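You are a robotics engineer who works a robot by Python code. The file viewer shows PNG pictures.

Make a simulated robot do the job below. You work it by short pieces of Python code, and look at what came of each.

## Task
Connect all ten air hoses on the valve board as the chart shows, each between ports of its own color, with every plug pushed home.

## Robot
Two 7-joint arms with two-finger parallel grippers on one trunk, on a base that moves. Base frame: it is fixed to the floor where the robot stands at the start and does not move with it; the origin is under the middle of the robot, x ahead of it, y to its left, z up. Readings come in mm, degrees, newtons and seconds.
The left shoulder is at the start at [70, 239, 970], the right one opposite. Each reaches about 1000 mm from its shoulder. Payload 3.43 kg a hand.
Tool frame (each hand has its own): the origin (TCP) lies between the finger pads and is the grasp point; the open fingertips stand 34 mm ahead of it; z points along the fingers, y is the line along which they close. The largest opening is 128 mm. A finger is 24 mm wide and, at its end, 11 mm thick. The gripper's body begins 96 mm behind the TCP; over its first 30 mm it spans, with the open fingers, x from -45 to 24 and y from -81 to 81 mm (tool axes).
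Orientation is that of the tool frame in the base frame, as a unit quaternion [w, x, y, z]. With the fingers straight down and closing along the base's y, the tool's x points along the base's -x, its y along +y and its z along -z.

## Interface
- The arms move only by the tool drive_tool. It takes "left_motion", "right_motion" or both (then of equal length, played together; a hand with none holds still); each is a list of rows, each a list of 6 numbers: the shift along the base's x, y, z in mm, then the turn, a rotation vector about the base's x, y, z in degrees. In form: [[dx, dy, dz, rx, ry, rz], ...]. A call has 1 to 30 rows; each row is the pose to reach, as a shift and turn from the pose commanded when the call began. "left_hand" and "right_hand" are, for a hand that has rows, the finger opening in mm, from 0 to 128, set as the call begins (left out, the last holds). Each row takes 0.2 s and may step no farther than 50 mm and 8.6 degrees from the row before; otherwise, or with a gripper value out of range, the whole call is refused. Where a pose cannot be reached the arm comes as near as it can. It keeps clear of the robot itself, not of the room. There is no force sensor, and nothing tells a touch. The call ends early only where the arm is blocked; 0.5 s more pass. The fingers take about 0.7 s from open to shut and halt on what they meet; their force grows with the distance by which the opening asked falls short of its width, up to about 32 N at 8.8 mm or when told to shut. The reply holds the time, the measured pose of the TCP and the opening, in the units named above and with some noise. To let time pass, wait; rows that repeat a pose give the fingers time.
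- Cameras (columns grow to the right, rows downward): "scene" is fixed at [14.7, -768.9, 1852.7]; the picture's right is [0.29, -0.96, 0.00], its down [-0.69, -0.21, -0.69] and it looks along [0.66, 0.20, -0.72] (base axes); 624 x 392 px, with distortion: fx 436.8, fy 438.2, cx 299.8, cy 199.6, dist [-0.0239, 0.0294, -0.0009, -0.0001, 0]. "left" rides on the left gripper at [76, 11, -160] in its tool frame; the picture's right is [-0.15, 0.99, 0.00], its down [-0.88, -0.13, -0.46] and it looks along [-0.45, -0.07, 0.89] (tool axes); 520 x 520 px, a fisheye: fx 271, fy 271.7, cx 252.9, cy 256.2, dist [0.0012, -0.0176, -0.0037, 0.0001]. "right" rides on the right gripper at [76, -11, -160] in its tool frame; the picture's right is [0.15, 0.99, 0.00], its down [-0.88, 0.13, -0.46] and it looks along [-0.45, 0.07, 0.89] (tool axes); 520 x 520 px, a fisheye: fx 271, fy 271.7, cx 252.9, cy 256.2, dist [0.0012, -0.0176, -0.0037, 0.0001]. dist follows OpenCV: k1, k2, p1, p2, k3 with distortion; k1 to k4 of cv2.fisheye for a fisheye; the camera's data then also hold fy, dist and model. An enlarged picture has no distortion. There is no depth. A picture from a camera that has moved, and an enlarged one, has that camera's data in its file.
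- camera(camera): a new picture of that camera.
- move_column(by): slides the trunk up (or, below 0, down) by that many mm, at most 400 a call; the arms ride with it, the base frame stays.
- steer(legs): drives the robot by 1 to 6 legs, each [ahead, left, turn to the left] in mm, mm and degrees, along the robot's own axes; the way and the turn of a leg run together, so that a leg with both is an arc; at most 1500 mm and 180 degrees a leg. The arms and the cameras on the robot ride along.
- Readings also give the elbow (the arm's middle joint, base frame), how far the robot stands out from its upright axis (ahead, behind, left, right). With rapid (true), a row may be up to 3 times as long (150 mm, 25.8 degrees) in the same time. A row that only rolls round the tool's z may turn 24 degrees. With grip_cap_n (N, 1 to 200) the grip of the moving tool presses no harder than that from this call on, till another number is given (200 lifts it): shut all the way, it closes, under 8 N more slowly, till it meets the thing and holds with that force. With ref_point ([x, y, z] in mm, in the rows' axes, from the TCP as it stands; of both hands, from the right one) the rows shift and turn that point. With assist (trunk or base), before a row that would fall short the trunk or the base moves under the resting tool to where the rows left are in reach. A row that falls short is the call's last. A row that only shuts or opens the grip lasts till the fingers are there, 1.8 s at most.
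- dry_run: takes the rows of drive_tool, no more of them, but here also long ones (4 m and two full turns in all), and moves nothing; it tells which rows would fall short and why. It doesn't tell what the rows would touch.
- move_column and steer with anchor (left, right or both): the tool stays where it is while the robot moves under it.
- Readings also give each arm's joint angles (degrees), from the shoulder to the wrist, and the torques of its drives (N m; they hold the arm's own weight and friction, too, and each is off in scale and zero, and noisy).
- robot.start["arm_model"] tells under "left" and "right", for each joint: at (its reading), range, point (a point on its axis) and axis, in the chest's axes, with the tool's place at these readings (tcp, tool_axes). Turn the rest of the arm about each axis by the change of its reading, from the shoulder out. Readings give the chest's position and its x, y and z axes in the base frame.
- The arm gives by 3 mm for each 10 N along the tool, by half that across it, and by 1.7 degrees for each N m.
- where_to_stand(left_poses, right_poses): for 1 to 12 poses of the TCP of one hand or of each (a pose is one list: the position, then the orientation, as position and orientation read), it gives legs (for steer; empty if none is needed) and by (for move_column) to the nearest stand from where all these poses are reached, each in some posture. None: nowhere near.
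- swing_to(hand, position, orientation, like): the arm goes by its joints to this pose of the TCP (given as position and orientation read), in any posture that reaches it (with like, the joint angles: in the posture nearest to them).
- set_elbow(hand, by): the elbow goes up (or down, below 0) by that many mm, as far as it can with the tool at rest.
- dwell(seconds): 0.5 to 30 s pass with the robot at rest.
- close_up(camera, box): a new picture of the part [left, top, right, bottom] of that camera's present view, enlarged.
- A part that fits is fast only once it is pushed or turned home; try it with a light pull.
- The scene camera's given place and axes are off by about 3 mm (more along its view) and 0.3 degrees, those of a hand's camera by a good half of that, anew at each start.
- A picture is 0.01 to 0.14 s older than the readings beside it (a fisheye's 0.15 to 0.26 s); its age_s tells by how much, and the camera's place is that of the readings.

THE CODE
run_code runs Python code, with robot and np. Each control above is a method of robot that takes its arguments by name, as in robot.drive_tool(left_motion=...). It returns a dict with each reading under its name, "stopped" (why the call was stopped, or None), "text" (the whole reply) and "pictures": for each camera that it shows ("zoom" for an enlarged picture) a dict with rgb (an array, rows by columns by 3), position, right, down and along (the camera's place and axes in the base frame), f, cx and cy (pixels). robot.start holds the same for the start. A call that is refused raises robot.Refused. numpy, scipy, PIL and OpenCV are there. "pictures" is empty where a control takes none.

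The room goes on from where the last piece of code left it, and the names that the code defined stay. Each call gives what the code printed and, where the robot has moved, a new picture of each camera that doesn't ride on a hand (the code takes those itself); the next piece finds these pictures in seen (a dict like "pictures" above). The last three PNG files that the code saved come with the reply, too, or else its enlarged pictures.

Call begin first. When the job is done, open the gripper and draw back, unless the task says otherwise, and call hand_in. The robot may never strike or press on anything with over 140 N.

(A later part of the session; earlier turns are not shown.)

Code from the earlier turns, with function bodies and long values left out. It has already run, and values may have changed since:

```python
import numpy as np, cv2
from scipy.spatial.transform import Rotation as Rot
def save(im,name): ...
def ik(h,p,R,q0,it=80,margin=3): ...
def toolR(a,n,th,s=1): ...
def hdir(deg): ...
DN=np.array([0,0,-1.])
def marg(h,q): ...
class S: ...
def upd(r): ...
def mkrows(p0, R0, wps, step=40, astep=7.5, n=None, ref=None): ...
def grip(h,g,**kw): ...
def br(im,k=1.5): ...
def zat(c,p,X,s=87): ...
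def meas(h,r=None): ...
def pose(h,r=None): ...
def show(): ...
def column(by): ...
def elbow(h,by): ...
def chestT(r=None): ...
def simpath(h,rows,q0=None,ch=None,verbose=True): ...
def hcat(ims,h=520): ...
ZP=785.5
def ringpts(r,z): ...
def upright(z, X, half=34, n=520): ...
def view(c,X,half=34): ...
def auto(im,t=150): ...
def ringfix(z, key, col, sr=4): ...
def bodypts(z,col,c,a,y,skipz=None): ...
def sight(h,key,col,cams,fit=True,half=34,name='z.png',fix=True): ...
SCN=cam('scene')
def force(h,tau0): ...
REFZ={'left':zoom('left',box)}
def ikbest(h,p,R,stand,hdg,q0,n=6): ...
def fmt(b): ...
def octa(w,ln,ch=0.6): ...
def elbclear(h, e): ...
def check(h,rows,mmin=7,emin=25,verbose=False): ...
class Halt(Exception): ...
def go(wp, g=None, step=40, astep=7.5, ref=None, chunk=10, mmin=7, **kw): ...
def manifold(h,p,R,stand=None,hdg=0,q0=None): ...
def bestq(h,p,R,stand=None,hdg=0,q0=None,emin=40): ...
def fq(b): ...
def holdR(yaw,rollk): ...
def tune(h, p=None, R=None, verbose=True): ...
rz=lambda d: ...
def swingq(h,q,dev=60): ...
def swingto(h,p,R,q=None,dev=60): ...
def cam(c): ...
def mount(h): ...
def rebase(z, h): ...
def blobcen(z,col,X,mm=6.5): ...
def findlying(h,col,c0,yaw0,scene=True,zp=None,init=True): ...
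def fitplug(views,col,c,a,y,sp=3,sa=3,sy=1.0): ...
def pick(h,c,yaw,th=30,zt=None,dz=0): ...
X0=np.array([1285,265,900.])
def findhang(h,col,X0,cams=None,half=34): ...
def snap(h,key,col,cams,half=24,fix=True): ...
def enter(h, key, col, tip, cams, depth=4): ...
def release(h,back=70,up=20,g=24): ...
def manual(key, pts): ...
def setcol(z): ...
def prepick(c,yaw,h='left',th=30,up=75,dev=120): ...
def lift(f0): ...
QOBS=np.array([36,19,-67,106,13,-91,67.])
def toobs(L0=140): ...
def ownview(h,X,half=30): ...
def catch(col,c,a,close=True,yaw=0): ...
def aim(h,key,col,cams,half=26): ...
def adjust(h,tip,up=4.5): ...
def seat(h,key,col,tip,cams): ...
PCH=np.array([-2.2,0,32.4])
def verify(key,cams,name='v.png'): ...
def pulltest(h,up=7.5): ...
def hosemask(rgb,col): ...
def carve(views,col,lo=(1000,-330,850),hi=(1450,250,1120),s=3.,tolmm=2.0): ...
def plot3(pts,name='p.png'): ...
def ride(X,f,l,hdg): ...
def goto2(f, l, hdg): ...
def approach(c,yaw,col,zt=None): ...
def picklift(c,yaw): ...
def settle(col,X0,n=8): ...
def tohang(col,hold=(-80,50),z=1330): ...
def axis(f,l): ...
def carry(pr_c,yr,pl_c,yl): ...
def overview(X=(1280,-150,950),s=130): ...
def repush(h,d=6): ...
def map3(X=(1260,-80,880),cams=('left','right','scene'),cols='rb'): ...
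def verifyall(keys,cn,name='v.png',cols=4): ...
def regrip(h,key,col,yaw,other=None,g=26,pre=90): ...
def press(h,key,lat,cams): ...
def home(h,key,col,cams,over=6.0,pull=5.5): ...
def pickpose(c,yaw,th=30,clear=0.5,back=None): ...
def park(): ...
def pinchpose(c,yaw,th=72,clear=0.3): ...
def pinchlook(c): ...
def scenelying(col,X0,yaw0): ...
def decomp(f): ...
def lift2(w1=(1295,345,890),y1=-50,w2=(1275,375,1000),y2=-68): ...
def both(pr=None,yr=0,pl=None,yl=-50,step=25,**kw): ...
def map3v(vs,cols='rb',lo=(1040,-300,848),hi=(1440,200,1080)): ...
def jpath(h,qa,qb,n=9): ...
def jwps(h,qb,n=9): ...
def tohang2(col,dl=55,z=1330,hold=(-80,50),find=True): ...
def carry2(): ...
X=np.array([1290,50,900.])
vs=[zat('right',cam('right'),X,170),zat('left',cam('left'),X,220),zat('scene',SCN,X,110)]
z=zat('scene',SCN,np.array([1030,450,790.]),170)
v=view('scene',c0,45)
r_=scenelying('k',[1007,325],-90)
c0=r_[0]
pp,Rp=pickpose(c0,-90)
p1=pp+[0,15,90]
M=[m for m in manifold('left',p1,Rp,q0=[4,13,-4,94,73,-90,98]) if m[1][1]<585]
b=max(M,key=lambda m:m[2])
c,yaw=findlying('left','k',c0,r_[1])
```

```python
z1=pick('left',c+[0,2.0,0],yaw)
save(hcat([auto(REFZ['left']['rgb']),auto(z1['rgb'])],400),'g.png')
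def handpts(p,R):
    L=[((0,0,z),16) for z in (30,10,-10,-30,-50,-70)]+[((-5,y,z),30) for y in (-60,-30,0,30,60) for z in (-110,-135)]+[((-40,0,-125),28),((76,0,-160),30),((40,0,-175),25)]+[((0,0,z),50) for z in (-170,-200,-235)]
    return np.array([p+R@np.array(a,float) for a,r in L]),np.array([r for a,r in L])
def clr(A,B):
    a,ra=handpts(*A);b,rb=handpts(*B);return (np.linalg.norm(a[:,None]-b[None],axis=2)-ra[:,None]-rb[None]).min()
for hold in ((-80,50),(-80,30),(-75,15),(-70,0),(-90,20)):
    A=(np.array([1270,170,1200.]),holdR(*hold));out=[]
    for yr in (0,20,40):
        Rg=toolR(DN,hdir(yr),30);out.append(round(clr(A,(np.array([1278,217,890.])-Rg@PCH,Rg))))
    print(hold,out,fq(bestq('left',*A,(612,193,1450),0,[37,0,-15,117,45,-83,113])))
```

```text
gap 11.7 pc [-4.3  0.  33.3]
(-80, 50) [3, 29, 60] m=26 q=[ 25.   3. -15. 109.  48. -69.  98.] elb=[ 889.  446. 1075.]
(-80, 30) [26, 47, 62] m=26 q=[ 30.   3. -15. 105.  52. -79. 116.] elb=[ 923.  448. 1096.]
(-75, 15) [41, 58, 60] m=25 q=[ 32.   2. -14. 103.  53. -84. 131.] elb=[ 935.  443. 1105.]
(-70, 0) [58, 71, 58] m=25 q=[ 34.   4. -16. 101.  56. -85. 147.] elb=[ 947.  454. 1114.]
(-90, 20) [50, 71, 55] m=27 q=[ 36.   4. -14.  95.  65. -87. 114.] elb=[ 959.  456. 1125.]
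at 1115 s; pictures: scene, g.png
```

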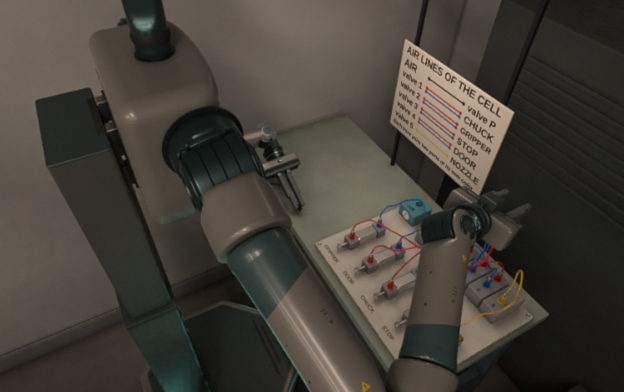

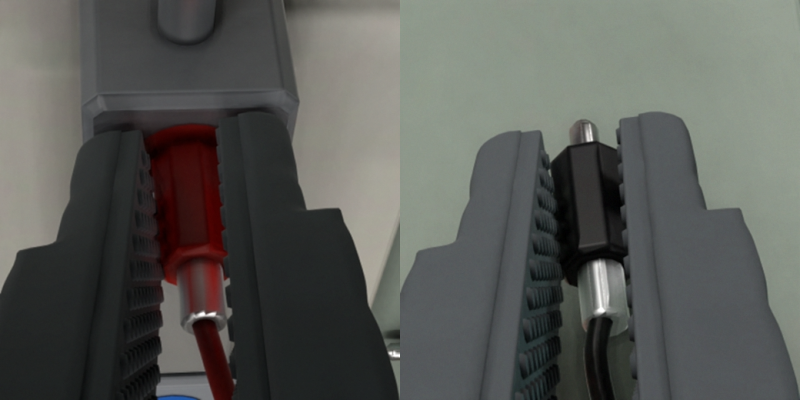

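```python
R=pose('left')[1]
go({'left':[((1035,370,880),R),((1110,370,990),holdR(-86,10))]},step=25)
s1=zat('scene',SCN,(1120,450,880),170)
go({'left':[((1200,340,1085),holdR(-88,20))]},step=20)
column(1450-S.r['chest position'][2])
go({'left':[((1268,310,1205),holdR(-90,20))]},step=18)
s2=zat('scene',SCN,(1230,350,950),170)
save(np.hstack([br(s1['rgb']),br(s2['rgb'])]),'s.png');show()
```

```text
left [1268.   308.9 1206.7] z [0.17, -0.86, -0.48] gap 11.6 q [ 35.  16.  -5.  96.  77. -94. 110.] elb [ 948.  545. 1131.]
right [1206.8 -201.9 1268.6] z [0.92, 0.16, -0.34] gap 39.6 q [  7.  70. -12. 133.  24. -45.  51.] elb [ 720. -446. 1308.]
t 1123.5 chest [ 612.   192.7 1448.3] hd -45.2
at 1124 s; pictures: scene, s.png
```

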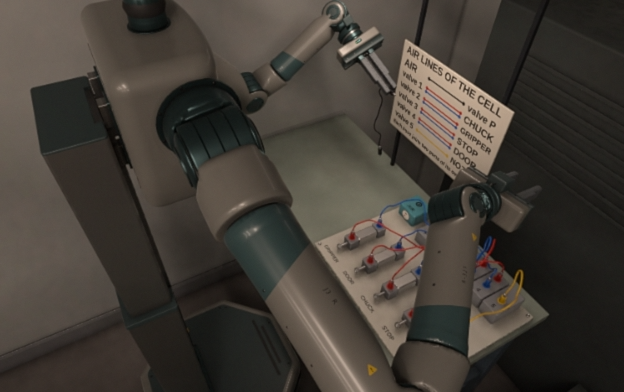

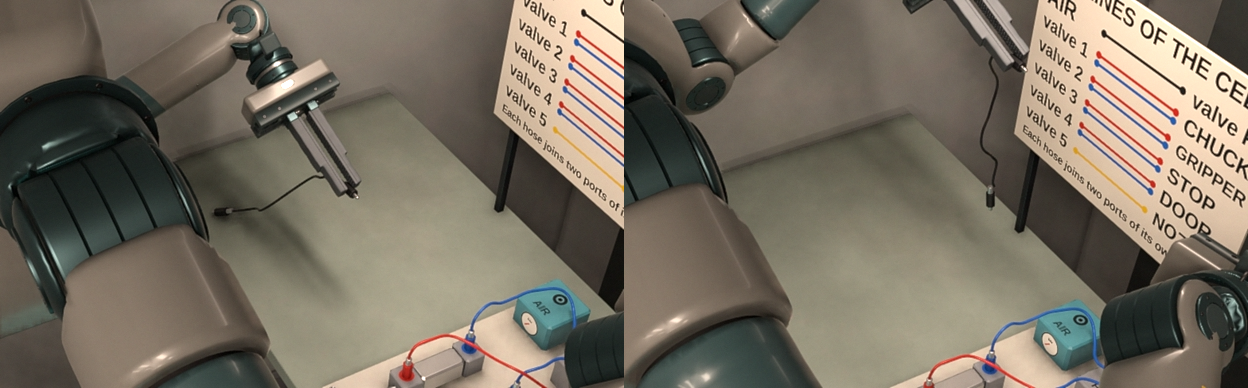

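```python
R=toolR(DN,hdir(0),30);p=np.array([1180,140,1010.]);cc,C=chestT();q,ok=ik('right',C.T@(p-cc),C.T@R,QOBS)
jpath('right',S.r['right_joint angles'],q,6)
swingto('right',p,R,q,dev=130);grip('right',50)
go({'right':[([1185,195,955],R)]},step=25)
A=(np.array([1268,170,1205.]),holdR(-90,20));print('clr',clr(A,pose('right')))
go({'left':[A]},step=14);upd(robot.dwell(seconds=8));show()
X0=np.array([1278,215,900.])
vs=[view('right',X0,55),view('scene',X0,55)];S.vs=vs
save(hcat([auto(v['rgb']) for v in vs]+[br(cam('right')['rgb'][::-1,::-1],1.3)]),'z.png')
```

```text
[  7.  70. -12. 133.  24. -45.  51.] tcp [1203. -200. 1272.] z [ 0.9  0.2 -0.3] elb [ 723. -448. 1305.] wr [ 984. -239. 1353.] dGr 535
[ 13.  60. -22. 129.  23. -55.  54.] tcp [1215. -176. 1181.] z [ 0.9  0.1 -0.5] elb [ 754. -413. 1239.] wr [1011. -202. 1297.] dGr 457
[ 20.  50. -33. 125.  21. -66.  57.] tcp [1220. -116. 1103.] z [ 0.8  0.1 -0.6] elb [ 796. -365. 1187.] wr [1039. -139. 1253.] dGr 366
[ 26.  40. -43. 120.  20. -76.  61.] tcp [1215.  -33. 1047.] z [ 0.7  0.1 -0.8] elb [ 845. -307. 1152.] wr [1060.  -56. 1224.] dGr 276
[ 32.  30. -54. 116.  18. -87.  64.] tcp [1201.   57. 1017.] z [ 0.6  0.1 -0.8] elb [ 896. -240. 1134.] wr [1069.   40. 1212.] dGr 205
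[ 39.  20. -64. 112.  16. -97.  67.] tcp [1180.  140. 1010.] z [ 0.5  0.  -0.9] elb [ 944. -167. 1135.] wr [1062.  140. 1214.] dGr 175
!!  right off [ 0.8 -9.7 -2. ] 1.4deg | ["right joints allow a turn about the tool's z of: [110.0, -310.0]"]
left [1268.4  309.  1206.6] z [0.17, -0.87, -0.47] gap 11.6 q [ 35.  16.  -5.  97.  77. -93. 110.] elb [ 943.  547. 1131.]
right [1185.8  185.3  953. ] z [0.5, -0.02, -0.87] gap 53.6 q [ 36.  13. -67. 101.  10. -93.  67.] elb [ 933. -114. 1110.]
t 1132.7 chest [ 615.   192.5 1449.1] hd -45.2
Traceback (most recent call last):
  File "code234", line 4, in <module>
    go({'right':[([1185,195,955],R)]},step=25)
    ~~^^^^^^^^^^^^^^^^^^^^^^^^^^^^^^^^^^^^^^^^
Halt
at 1133 s; pictures: scene
```

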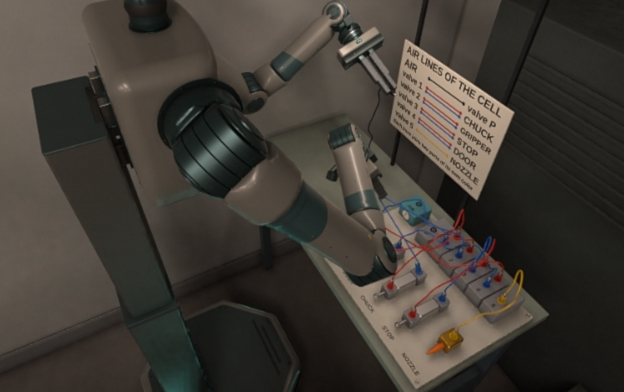

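```python
qr=cam('right');ql=cam('left')
z=zat('scene',SCN,np.array([1230,50,900.]),120)
save(hcat([br(z['rgb'],1.3),br(ql['rgb'][::-1,::-1],1.4)],700),'s.png')
save(cv2.resize(br(qr['rgb'][::-1,::-1],1.4),None,fx=2,fy=2,interpolation=cv2.INTER_CUBIC),'c.png')
print(meas('right')[0],pose('right')[0],S.r['right_joint torques'])
```

```text
[1185.8  185.3  953. ] [1185.8  185.3  953. ] [18.95, -15.13, 4.99, 12.11, 0.89, 4.91, 0.21]
at 1133 s; pictures: s.png, c.png
```

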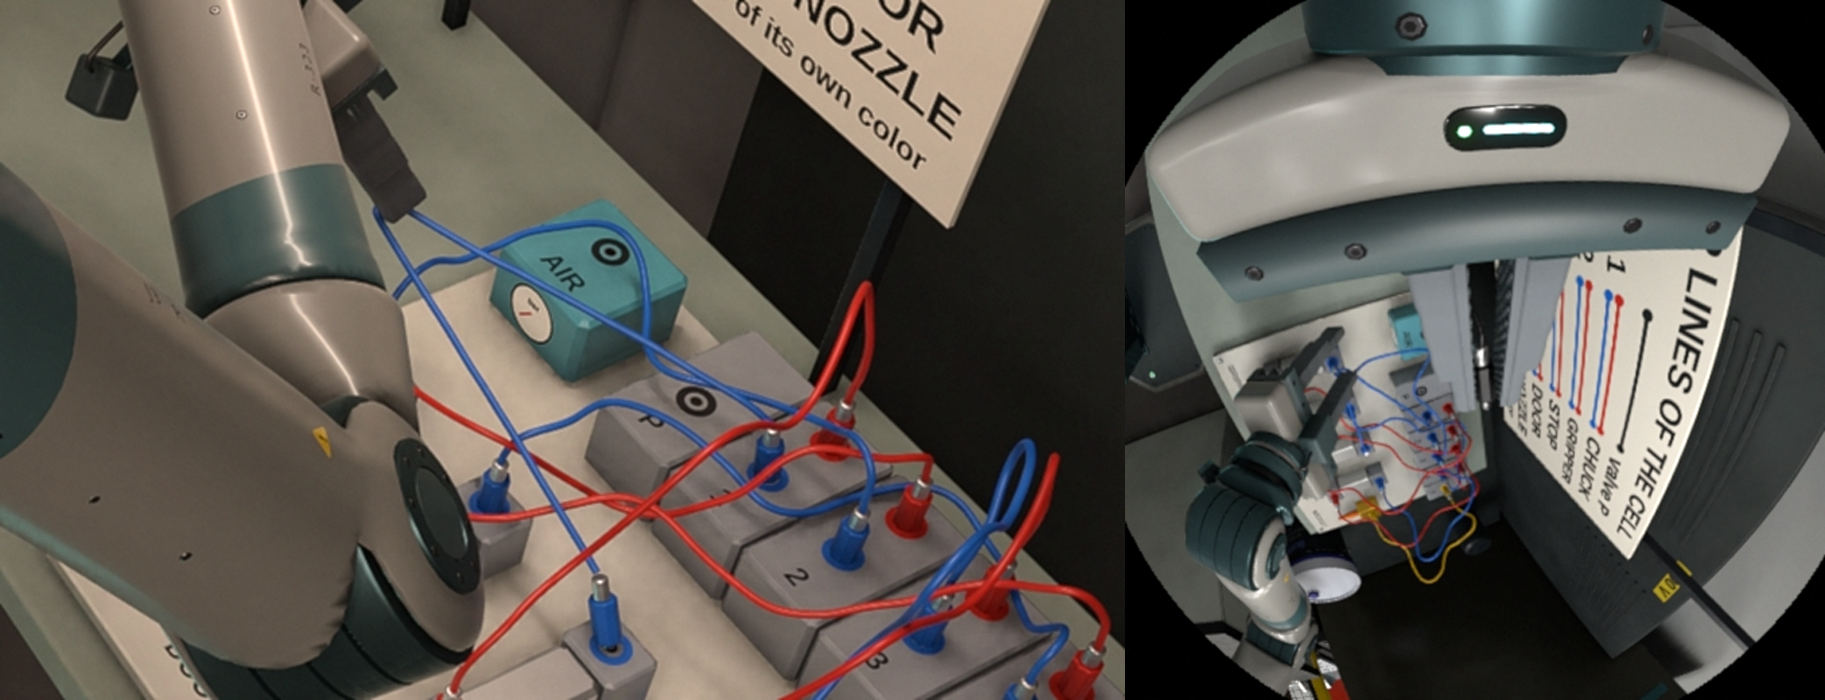

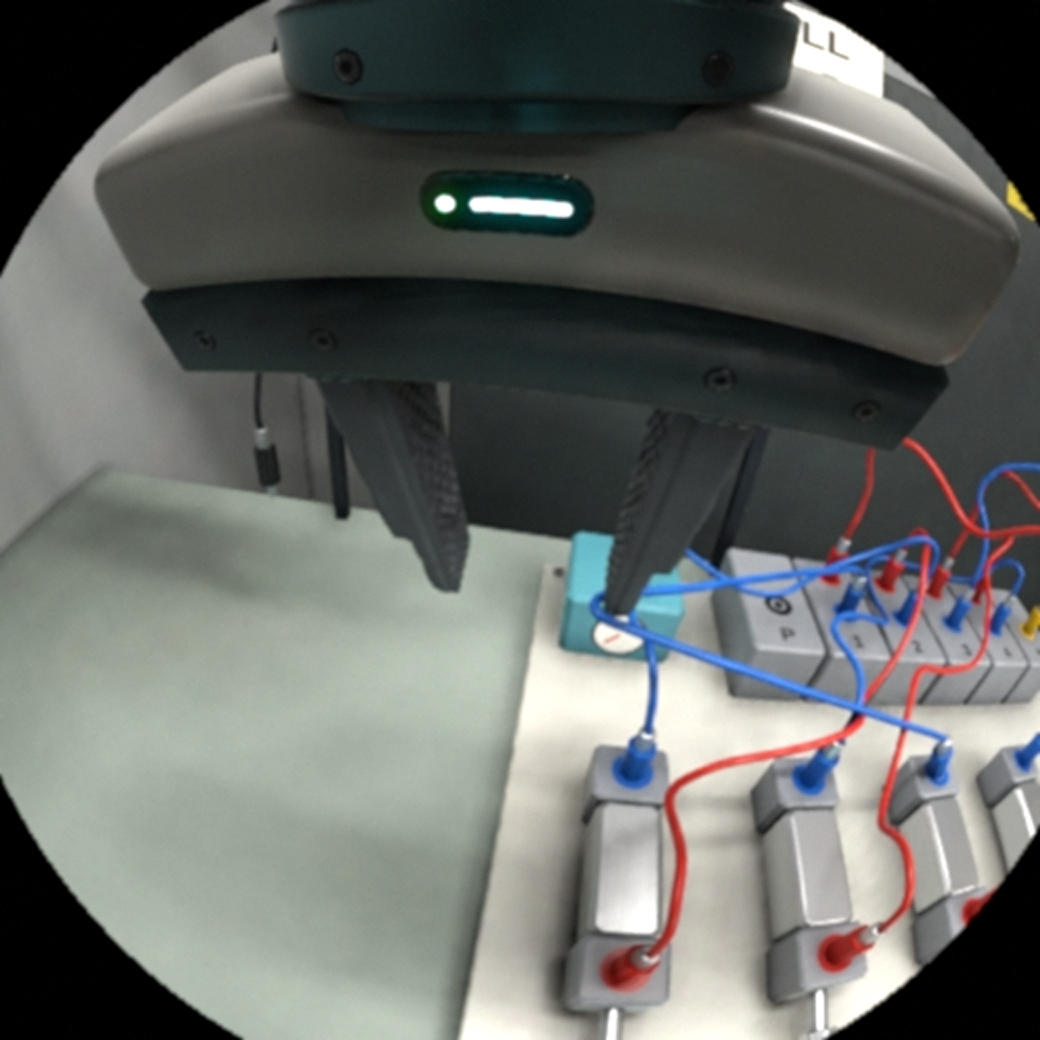

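```python
p,R=pose('right');R=toolR(DN,hdir(0),30)
go({'right':[(p+[3,-30,0],R)]},step=8,tol=15);show()
z=zat('scene',SCN,np.array([1230,30,900.]),120);save(hcat([br(z['rgb'],1.3),br(cam('right')['rgb'][::-1,::-1],1.4)],600),'s.png')
verifyall(['Cb','1b','1r','Cr'],'scene','v.png');verifyall(['Cb','1b','1r','2b'],'right','w.png')
```

```text
left [1268.9  310.9 1206.5] z [0.17, -0.87, -0.47] gap 11.6 q [ 35.  16.  -5.  97.  77. -93. 110.] elb [ 943.  547. 1131.]
right [1188.2  162.8  954.9] z [0.5, 0.02, -0.87] gap 50.3 q [ 35.  17. -65. 104.  12. -90.  66.] elb [ 928. -144. 1112.]
t 1134.7 chest [ 614.7  195.4 1449.2] hd -45.2
at 1135 s; pictures: scene, s.png, v.png, w.png
```

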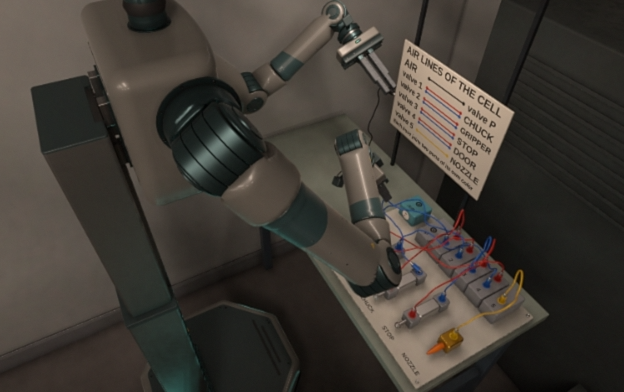

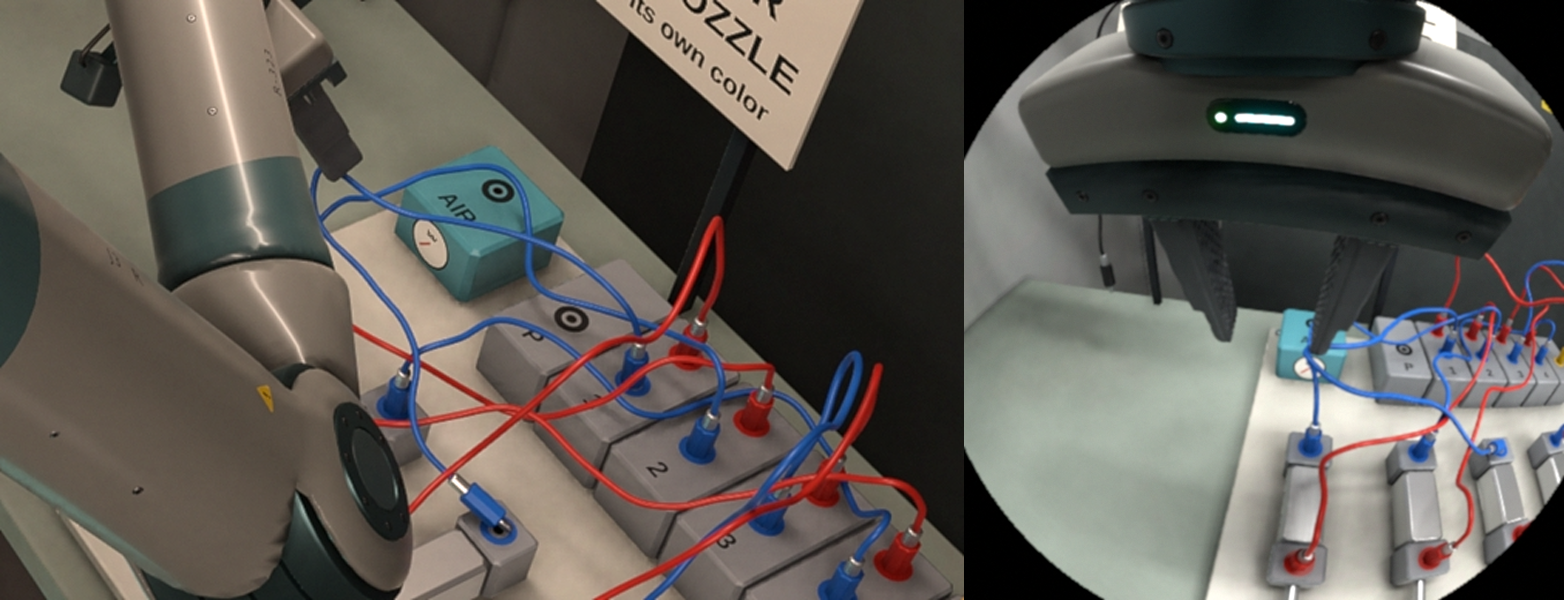

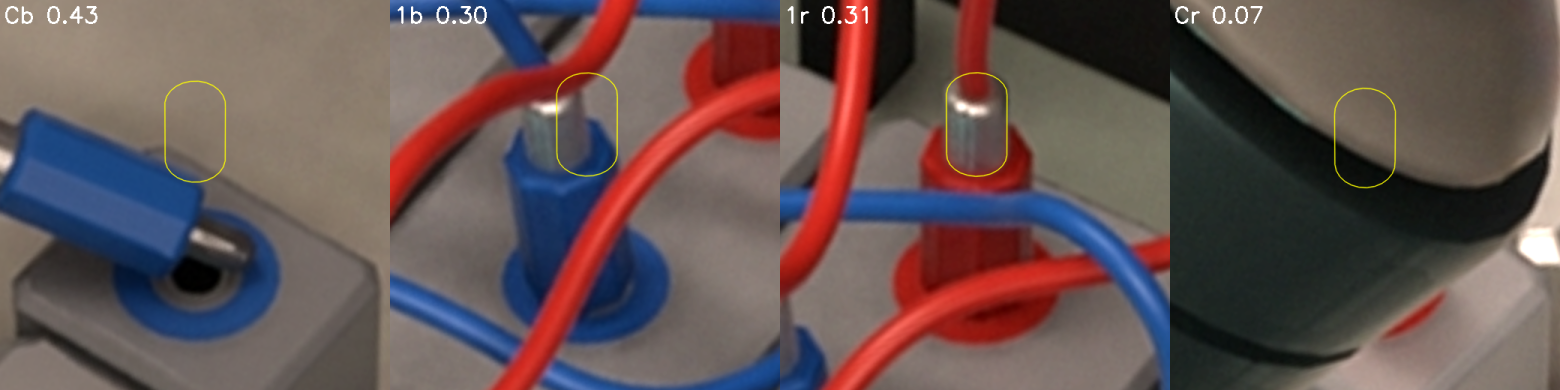

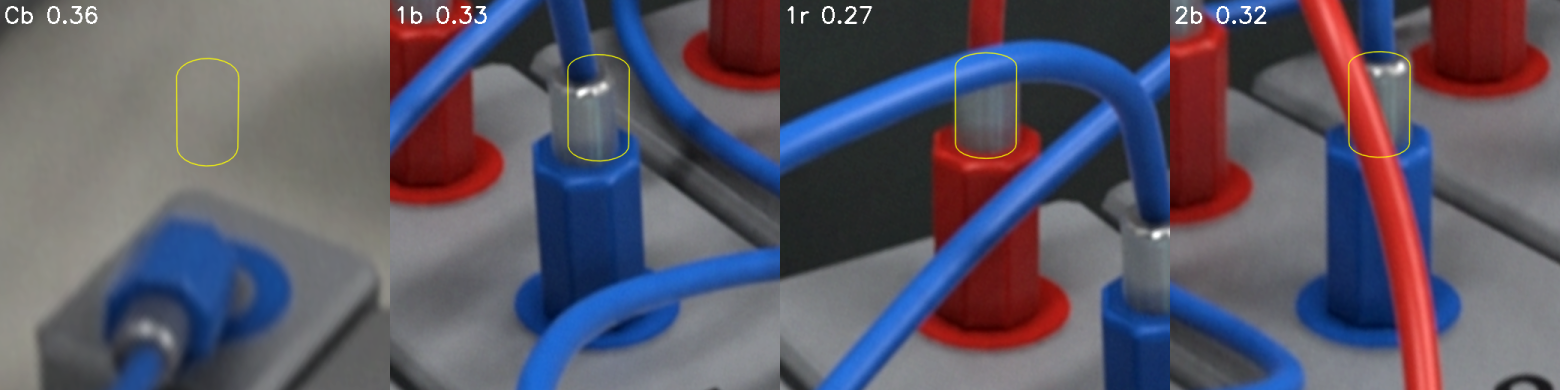

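```python
p,R=pose('right')
go({'right':[(p+[-4,-6,25],R),(p+[-10,-10,70],R)]},step=10);upd(robot.dwell(seconds=1.5));show()
z=zat('scene',SCN,np.array([1230,30,880.]),120);save(hcat([br(z['rgb'],1.3),br(cam('right')['rgb'][::-1,::-1],1.4)],600),'s.png')
X0=np.array([1278,355,900.]);save(hcat([auto(view('right',X0,55)['rgb']),auto(view('scene',X0,55)['rgb'])]),'z.png')
```

```text
left [1269.1  310.7 1206.4] z [0.17, -0.87, -0.47] gap 11.6 q [ 35.  16.  -5.  97.  77. -93. 110.] elb [ 943.  547. 1131.]
right [1179.9  155.4 1024. ] z [0.5, 0.02, -0.86] gap 51.0 q [  38.   18.  -63.  114.   16. -100.   66.] elb [ 943. -153. 1130.]
t 1138.5 chest [ 614.5  194.9 1449. ] hd -45.2
at 1139 s; pictures: scene, s.png, z.png
```

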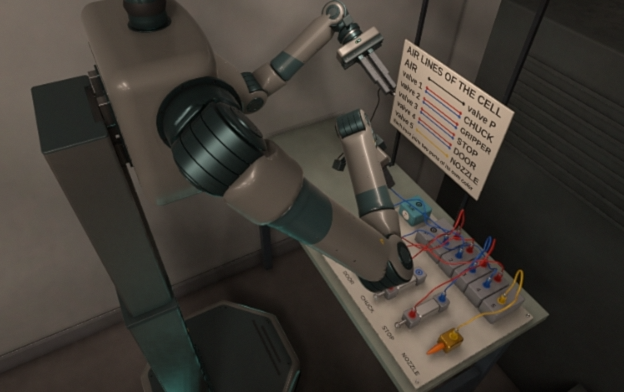

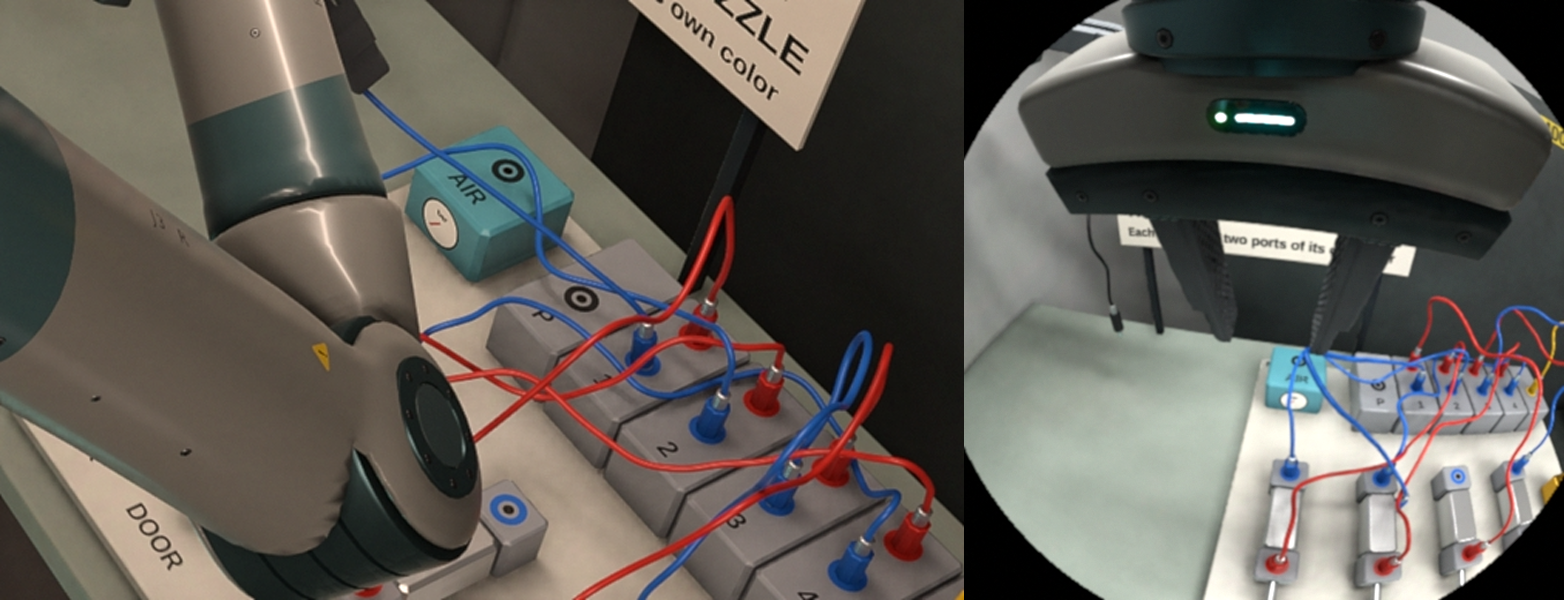

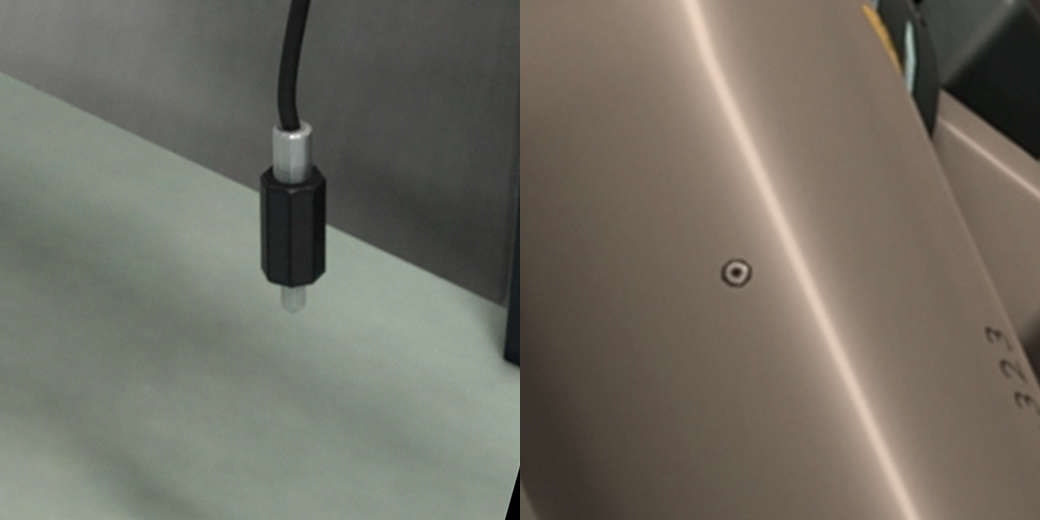

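```python
p,R=pose('right');Xt=p+R@[0,0,30]+[0,-28,0]
qr=cam('right');ql=cam('left')
ims=[view('right',Xt,40),view('left',Xt,45),view('scene',Xt,45)]
save(hcat([auto(v['rgb']) for v in ims]),'z.png')
Xp=np.array([1150,10,870.])
ims=[view('right',Xp,70),view('left',Xp,70)]
save(hcat([auto(v['rgb']) for v in ims]+[br(ql['rgb'],1.3)]),'s.png')
```

```text
at 1139 s; pictures: z.png, s.png
```

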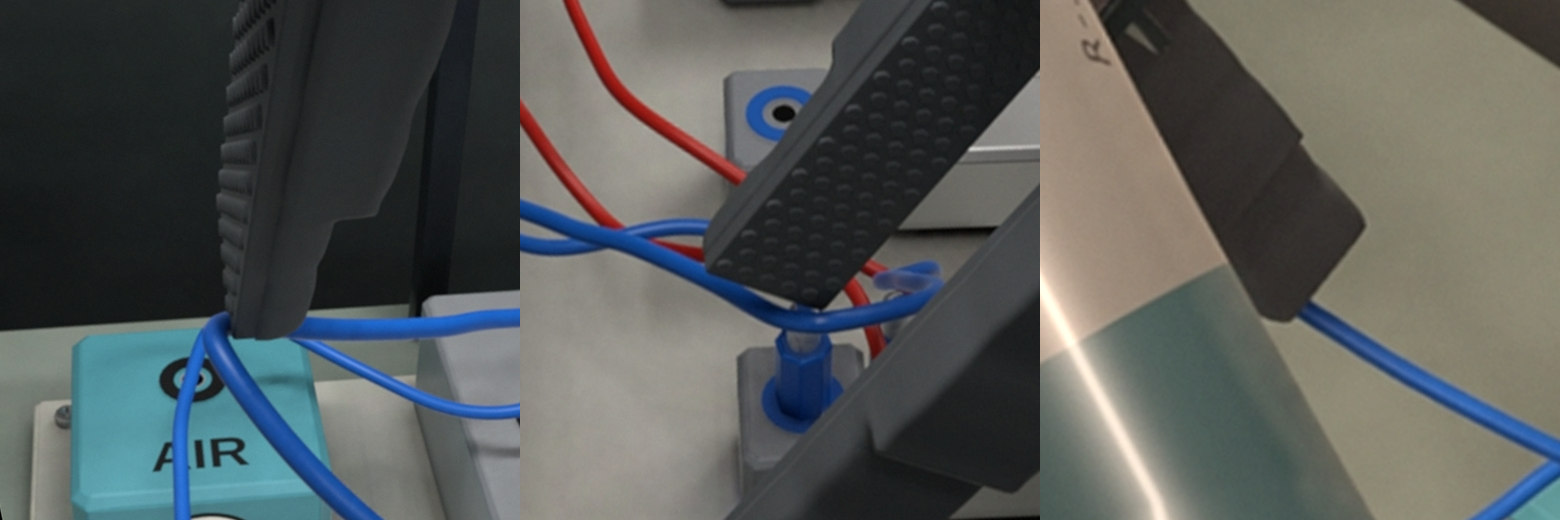

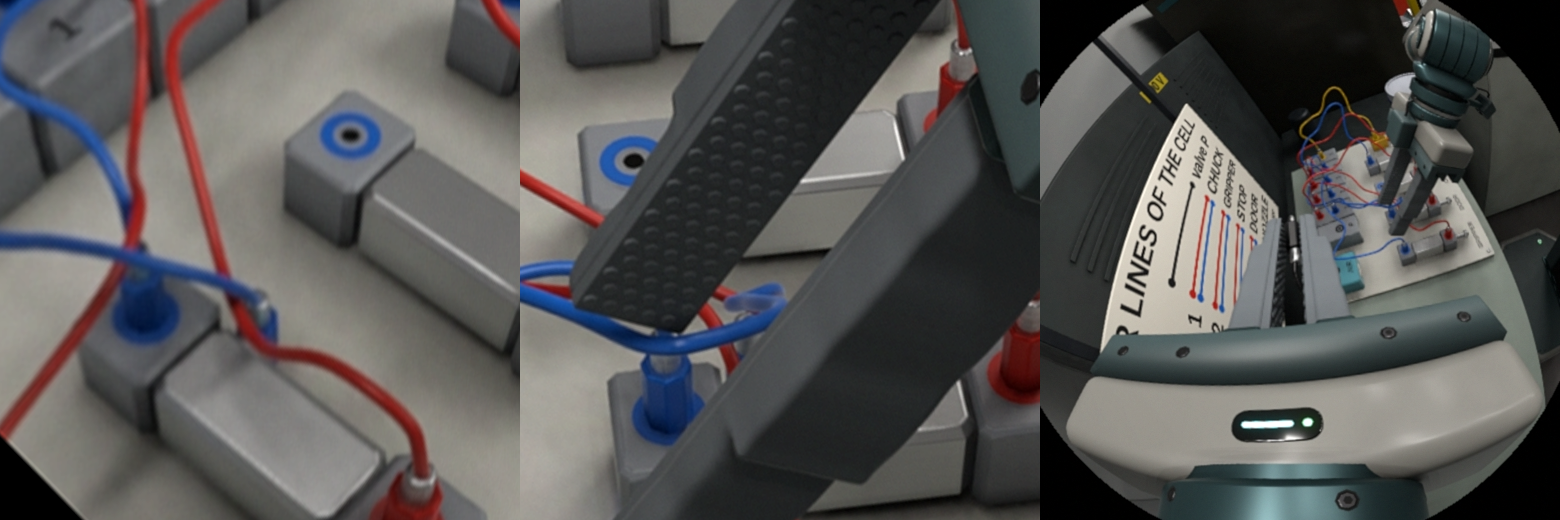

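```python
p,R=pose('right');tipref=np.array([0,0,34.])
R2=Rot.from_rotvec(np.radians([-30,0,0])).as_matrix()@toolR(DN,hdir(0),35)
pt=p+R@tipref+[10,-45,-15];p2=pt-R2@tipref
print(R2[:,2],fq(bestq('right',p2,R2)),clr(pose('left'),(p2,R2)))
o=simpath('right',mkrows(p,R,[(p2,R2)],step=12,astep=5,ref=tipref),verbose=False);print([round(marg('right',k[0])) for k in o],o[-1][0].round())
```

```text
[ 0.6 -0.4 -0.7] m=20 q=[  82.    4. -127.  103.   45.  -94.  105.] elb=[1101.  -52. 1369.] 135.34376510163105
[13, 11, 8, 6, 4, 3, 3] [  56.   14.  -94.  103.   17. -112.   75.]
at 1139 s; pictures: none, as the robot has not moved
```

```python
R2=Rot.from_rotvec(np.radians([-15,0,0])).as_matrix()@toolR(DN,hdir(0),42)
pt=p+R@tipref+[15,-55,-25];p2=pt-R2@tipref
go({'right':[(p2,R2)]},step=10,astep=4,ref=tipref);upd(robot.dwell(seconds=1));show()
def hooklook():
    p,R=pose('right');Xt=p+R@[0,0,30]+[0,-28,0]
    save(hcat([auto(view(cn,Xt,45)['rgb']) for cn in ('right','left','scene')]),'z.png')
    z=zat('scene',SCN,np.array([1230,30,880.]),120);save(hcat([br(z['rgb'],1.3),br(cam('right')['rgb'][::-1,::-1],1.4)],600),'s.png')
hooklook()
```

```text
left [1268.9  310.9 1206.5] z [0.17, -0.87, -0.47] gap 11.6 q [ 35.  16.  -5.  96.  77. -93. 110.] elb [ 943.  547. 1131.]
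right [1187.2  107.7  993. ] z [0.67, -0.18, -0.72] gap 50.5 q [ 38.  22. -74. 112.  -2. -99.  64.] elb [ 936. -175. 1132.]
t 1142.2 chest [ 614.7  195.8 1448.1] hd -45.2
at 1142 s; pictures: scene, z.png, s.png
```

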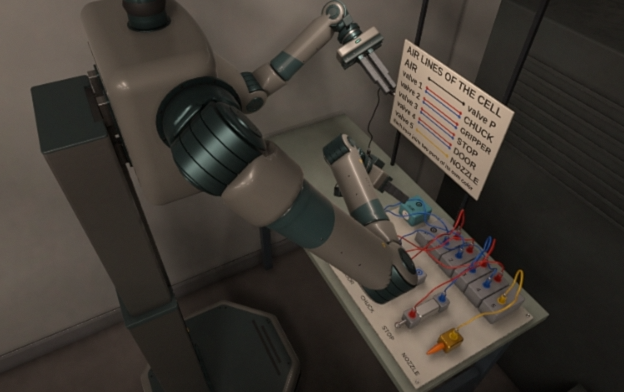

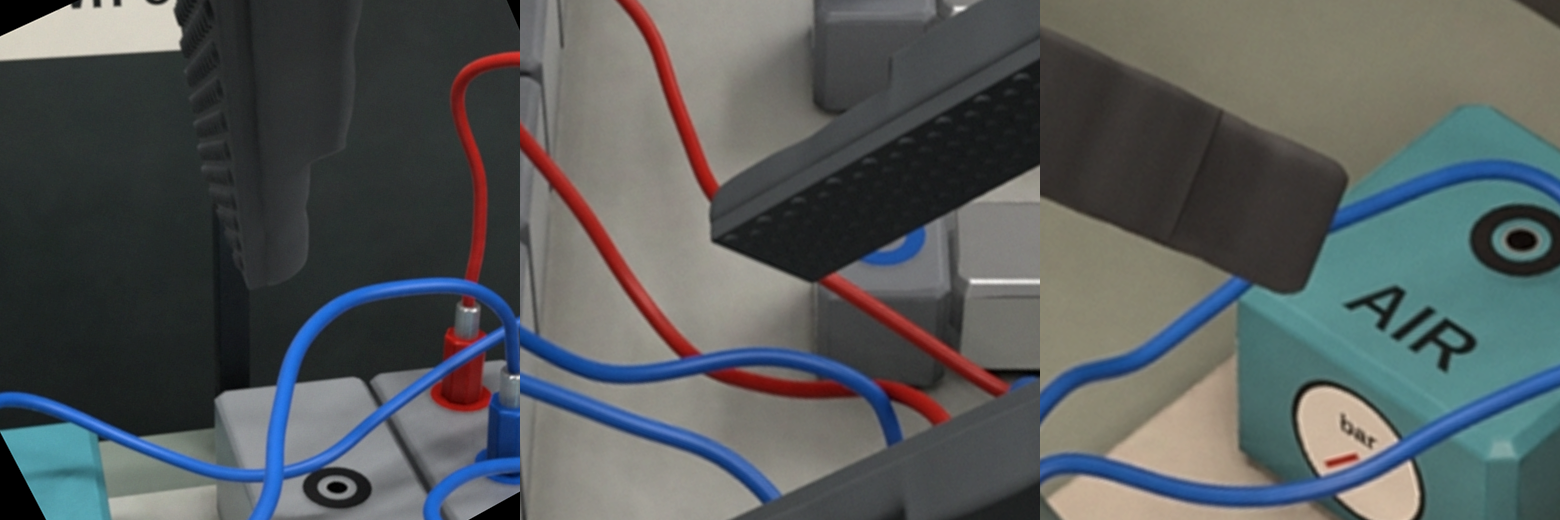

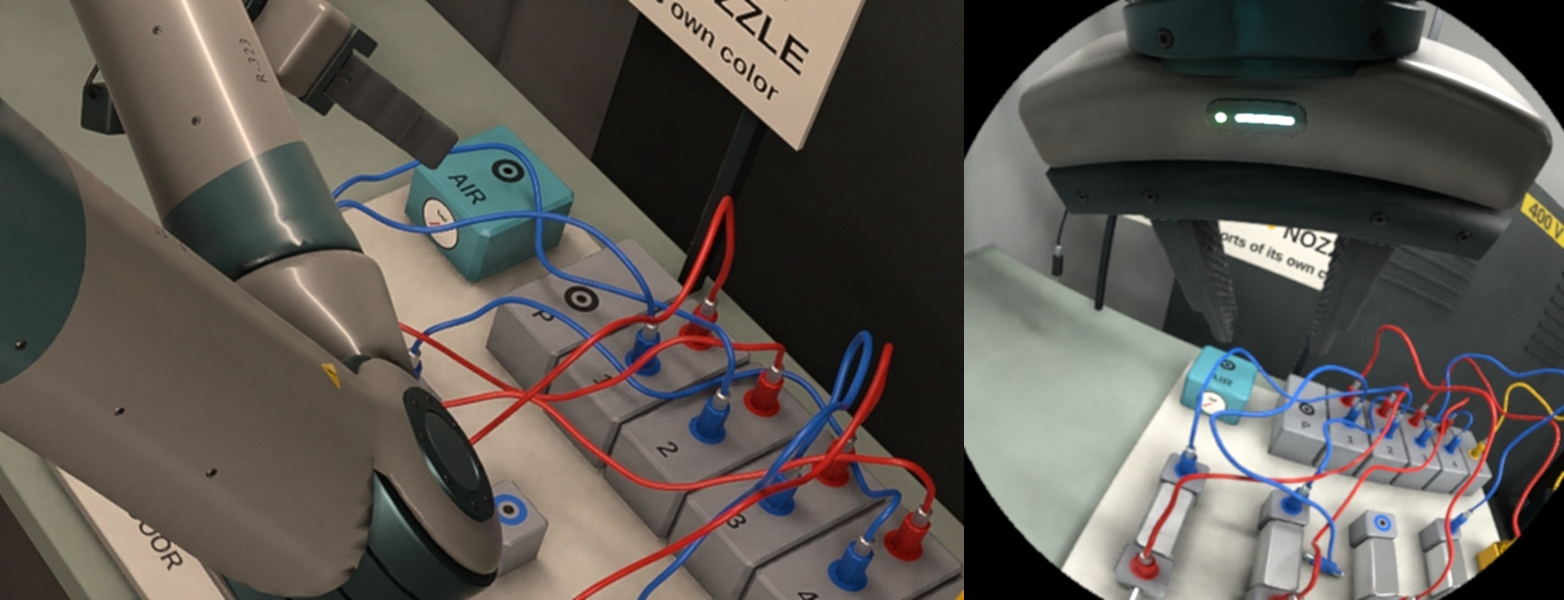

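```python
go({'right':[([1200,60,1090],toolR(DN,hdir(0),52)),([1210,-120,1200],toolR(DN,hdir(10),62)),([1220,-210,1260],toolR(DN,hdir(10),70))]},g={'right':40},step=30)
go({'left':[((1280,350,1130),holdR(-88,15)),((1275,355,1085),holdR(-88,10))]},step=15)
go({'left':[((1200,335,940),holdR(-88,5)),((1130,320,850),holdR(-88,0))]},step=15);show()
z=zat('scene',SCN,np.array([1200,350,800.]),150);save(br(z['rgb'],1.3),'b.png')
```

```text
left [1130.5  320.7  851. ] z [0.03, -0.87, -0.5] gap 11.6 q [ 10.  14.  -6.  73.  75. -83.  85.] elb [ 790.  529. 1048.]
right [1221.8 -207.5 1261.5] z [0.92, 0.17, -0.34] gap 39.6 q [ 35.  80. -49. 129.  11. -37.  72.] elb [ 748. -464. 1382.]
t 1155.1 chest [ 613.1  194.1 1449.7] hd -45.2
at 1155 s; pictures: scene, b.png
```

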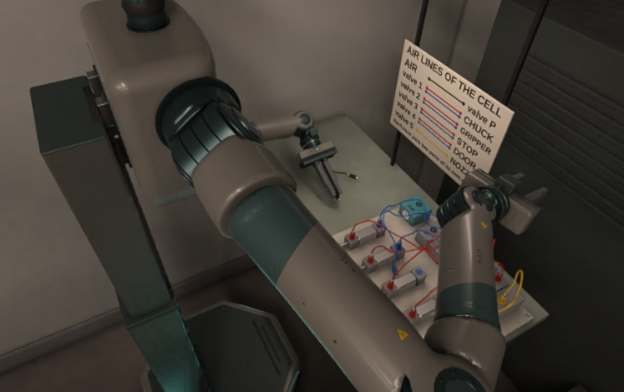

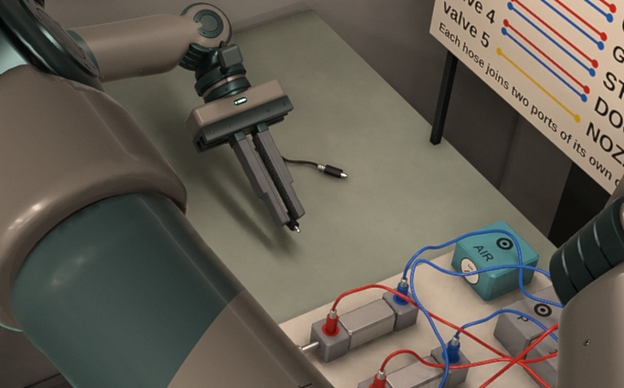

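```python
cb=np.array([1095,290,ZP]);pp,Rp=pickpose(cb,-90,clear=0.0)
go({'left':[(pp+[0,0,18],Rp)]},step=15);go({'left':[(pp+[0,0,0.5],Rp)]},step=5,fz=False);grip('left',24)
go({'left':[(pp+[0,6,30],Rp),(pp+[10,10,110],Rp)]},step=15);show()
z=zat('scene',SCN,np.array([1200,350,800.]),150);save(br(z['rgb'],1.3),'b.png')
save(cv2.resize(br(cam('left')['rgb'],1.3),None,fx=1.5,fy=1.5,interpolation=cv2.INTER_CUBIC),'c.png')
verifyall(['1b','Db','Dr','Gb','Gr','Cr','2b','1r'],'scene','v.png')
```

```text
left [1105.1  326.2  917.2] z [0.0, -0.86, -0.51] gap 23.8 q [  7.  16.  -5.  88.  76. -88.  96.] elb [ 767.  551. 1045.]
right [1221.8 -207.5 1261.4] z [0.92, 0.17, -0.34] gap 39.6 q [ 35.  80. -49. 129.  11. -37.  72.] elb [ 748. -464. 1382.]
t 1160.6 chest [ 613.1  194.2 1449.7] hd -45.2
at 1161 s; pictures: scene, b.png, c.png, v.png
```

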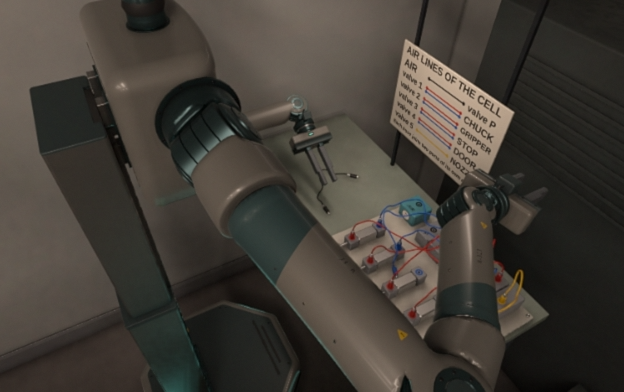

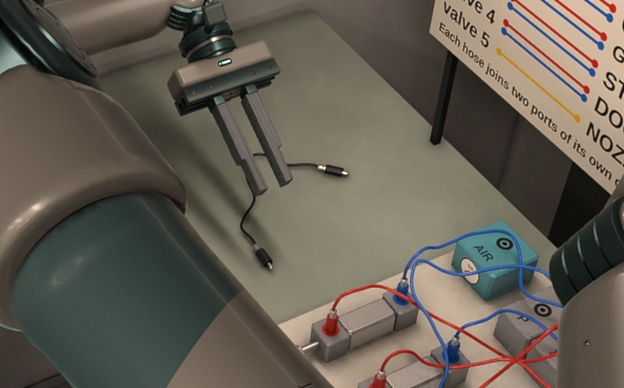

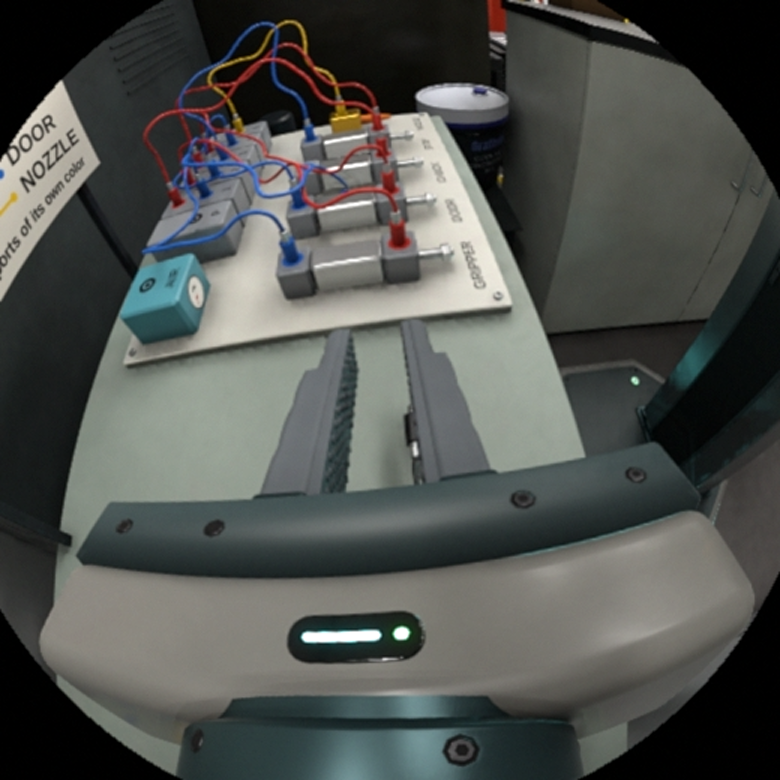

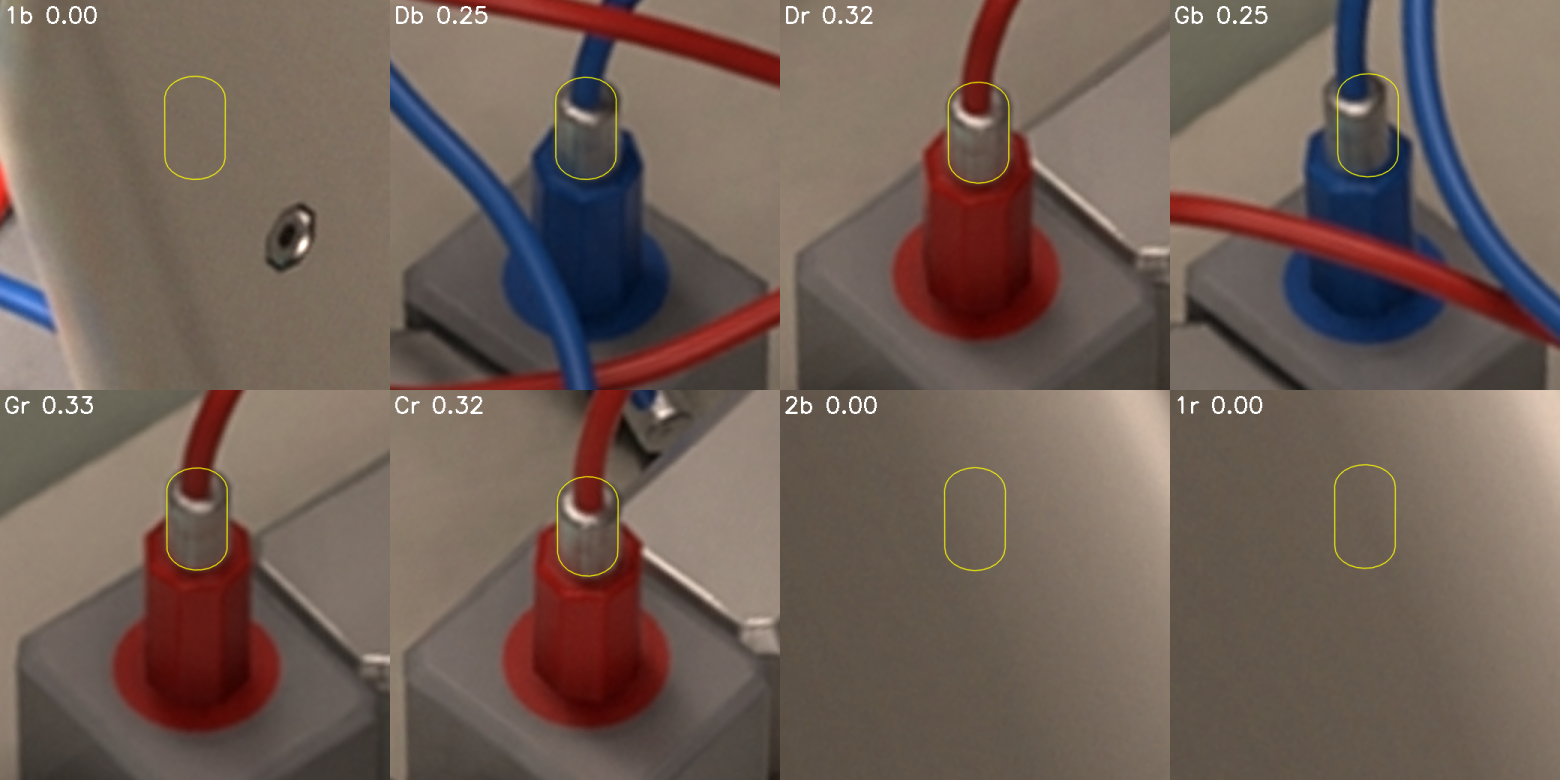

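```python
pt=np.array([1215,270,1080.]);Rt=toolR(DN,hdir(-55),34)
M=[m for m in manifold('left',pt,Rt,q0=[31,21,-31,116,46,-90,-6]) if m[1][1]<600];b=max(M,key=lambda m:m[2]);print(fq(b))
jpath('left',S.r['left_joint angles'],b[0],5)
swingto('left',pt,Rt,b[0],dev=100)
goto2(622,100,-45.5);setcol(1420);show()
go({'right':[([1200,-330,1180],toolR(DN,hdir(50),50))]},g={'right':100})
X=np.array([1230,10,880.])
vs=[zat('right',cam('right'),X,170),zat('left',cam('left'),X,220),zat('scene',SCN,X,110)]
pts=map3v(vs,'b',lo=(1100,-110,795),hi=(1420,200,1000))
save(hcat([br(v['rgb'][::-1,::-1],1.3) for v in vs[:2]]+[br(vs[2]['rgb'])]),'s.png');show()
```

```text
m=30 q=[ 34.  26. -38. 111.  48. -85.  -4.] elb=[ 925.  599. 1136.]
[  7.  16.  -5.  88.  76. -88.  96.] tcp [1104.  328.  919.] z [ 0.  -0.9 -0.5] elb [ 766.  552. 1045.] wr [1103.  532. 1037.] dGr 210
[ 14.  19. -13.  94.  69. -87.  71.] tcp [1140.  309.  955.] z [ 0.  -0.8 -0.6] elb [ 811.  563. 1061.] wr [1138.  490. 1107.] dGr 212
[ 20.  21. -21. 100.  62. -86.  46.] tcp [1171.  293.  994.] z [ 0.1 -0.7 -0.8] elb [ 853.  575. 1081.] wr [1153.  448. 1171.] dGr 230
[ 27.  23. -30. 106.  55. -85.  21.] tcp [1196.  281. 1036.] z [ 0.2 -0.6 -0.8] elb [ 891.  587. 1106.] wr [1153.  410. 1228.] dGr 258
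[ 34.  26. -38. 111.  48. -85.  -4.] tcp [1215.  270. 1080.] z [ 0.3 -0.5 -0.8] elb [ 925.  599. 1136.] wr [1139.  378. 1276.] dGr 291
left [1228.   176.5 1050.9] z [0.32, -0.45, -0.83] gap 23.8 q [ 34.  26. -38. 112.  48. -85.  -4.] elb [ 934.  506. 1109.]
right [1233.7 -300.7 1233.3] z [0.92, 0.17, -0.34] gap 39.6 q [ 35.  80. -49. 130.  11. -37.  73.] elb [ 759. -559. 1355.]
t 1166.9 chest [ 623.9   98.4 1422.4] hd -45.4
left [1228.   176.3 1050.9] z [0.32, -0.45, -0.83] gap 23.8 q [ 34.  26. -38. 112.  48. -85.  -4.] elb [ 934.  506. 1109.]
right [1200.1 -328.9 1179.5] z [0.49, 0.58, -0.64] gap 100.5 q [ 50.  83. -60. 106. 116. -41. -45.] elb [ 759. -563. 1384.]
t 1168.9 chest [ 624.    97.9 1422.4] hd -45.4
at 1169 s; pictures: scene, p.png, s.png
```

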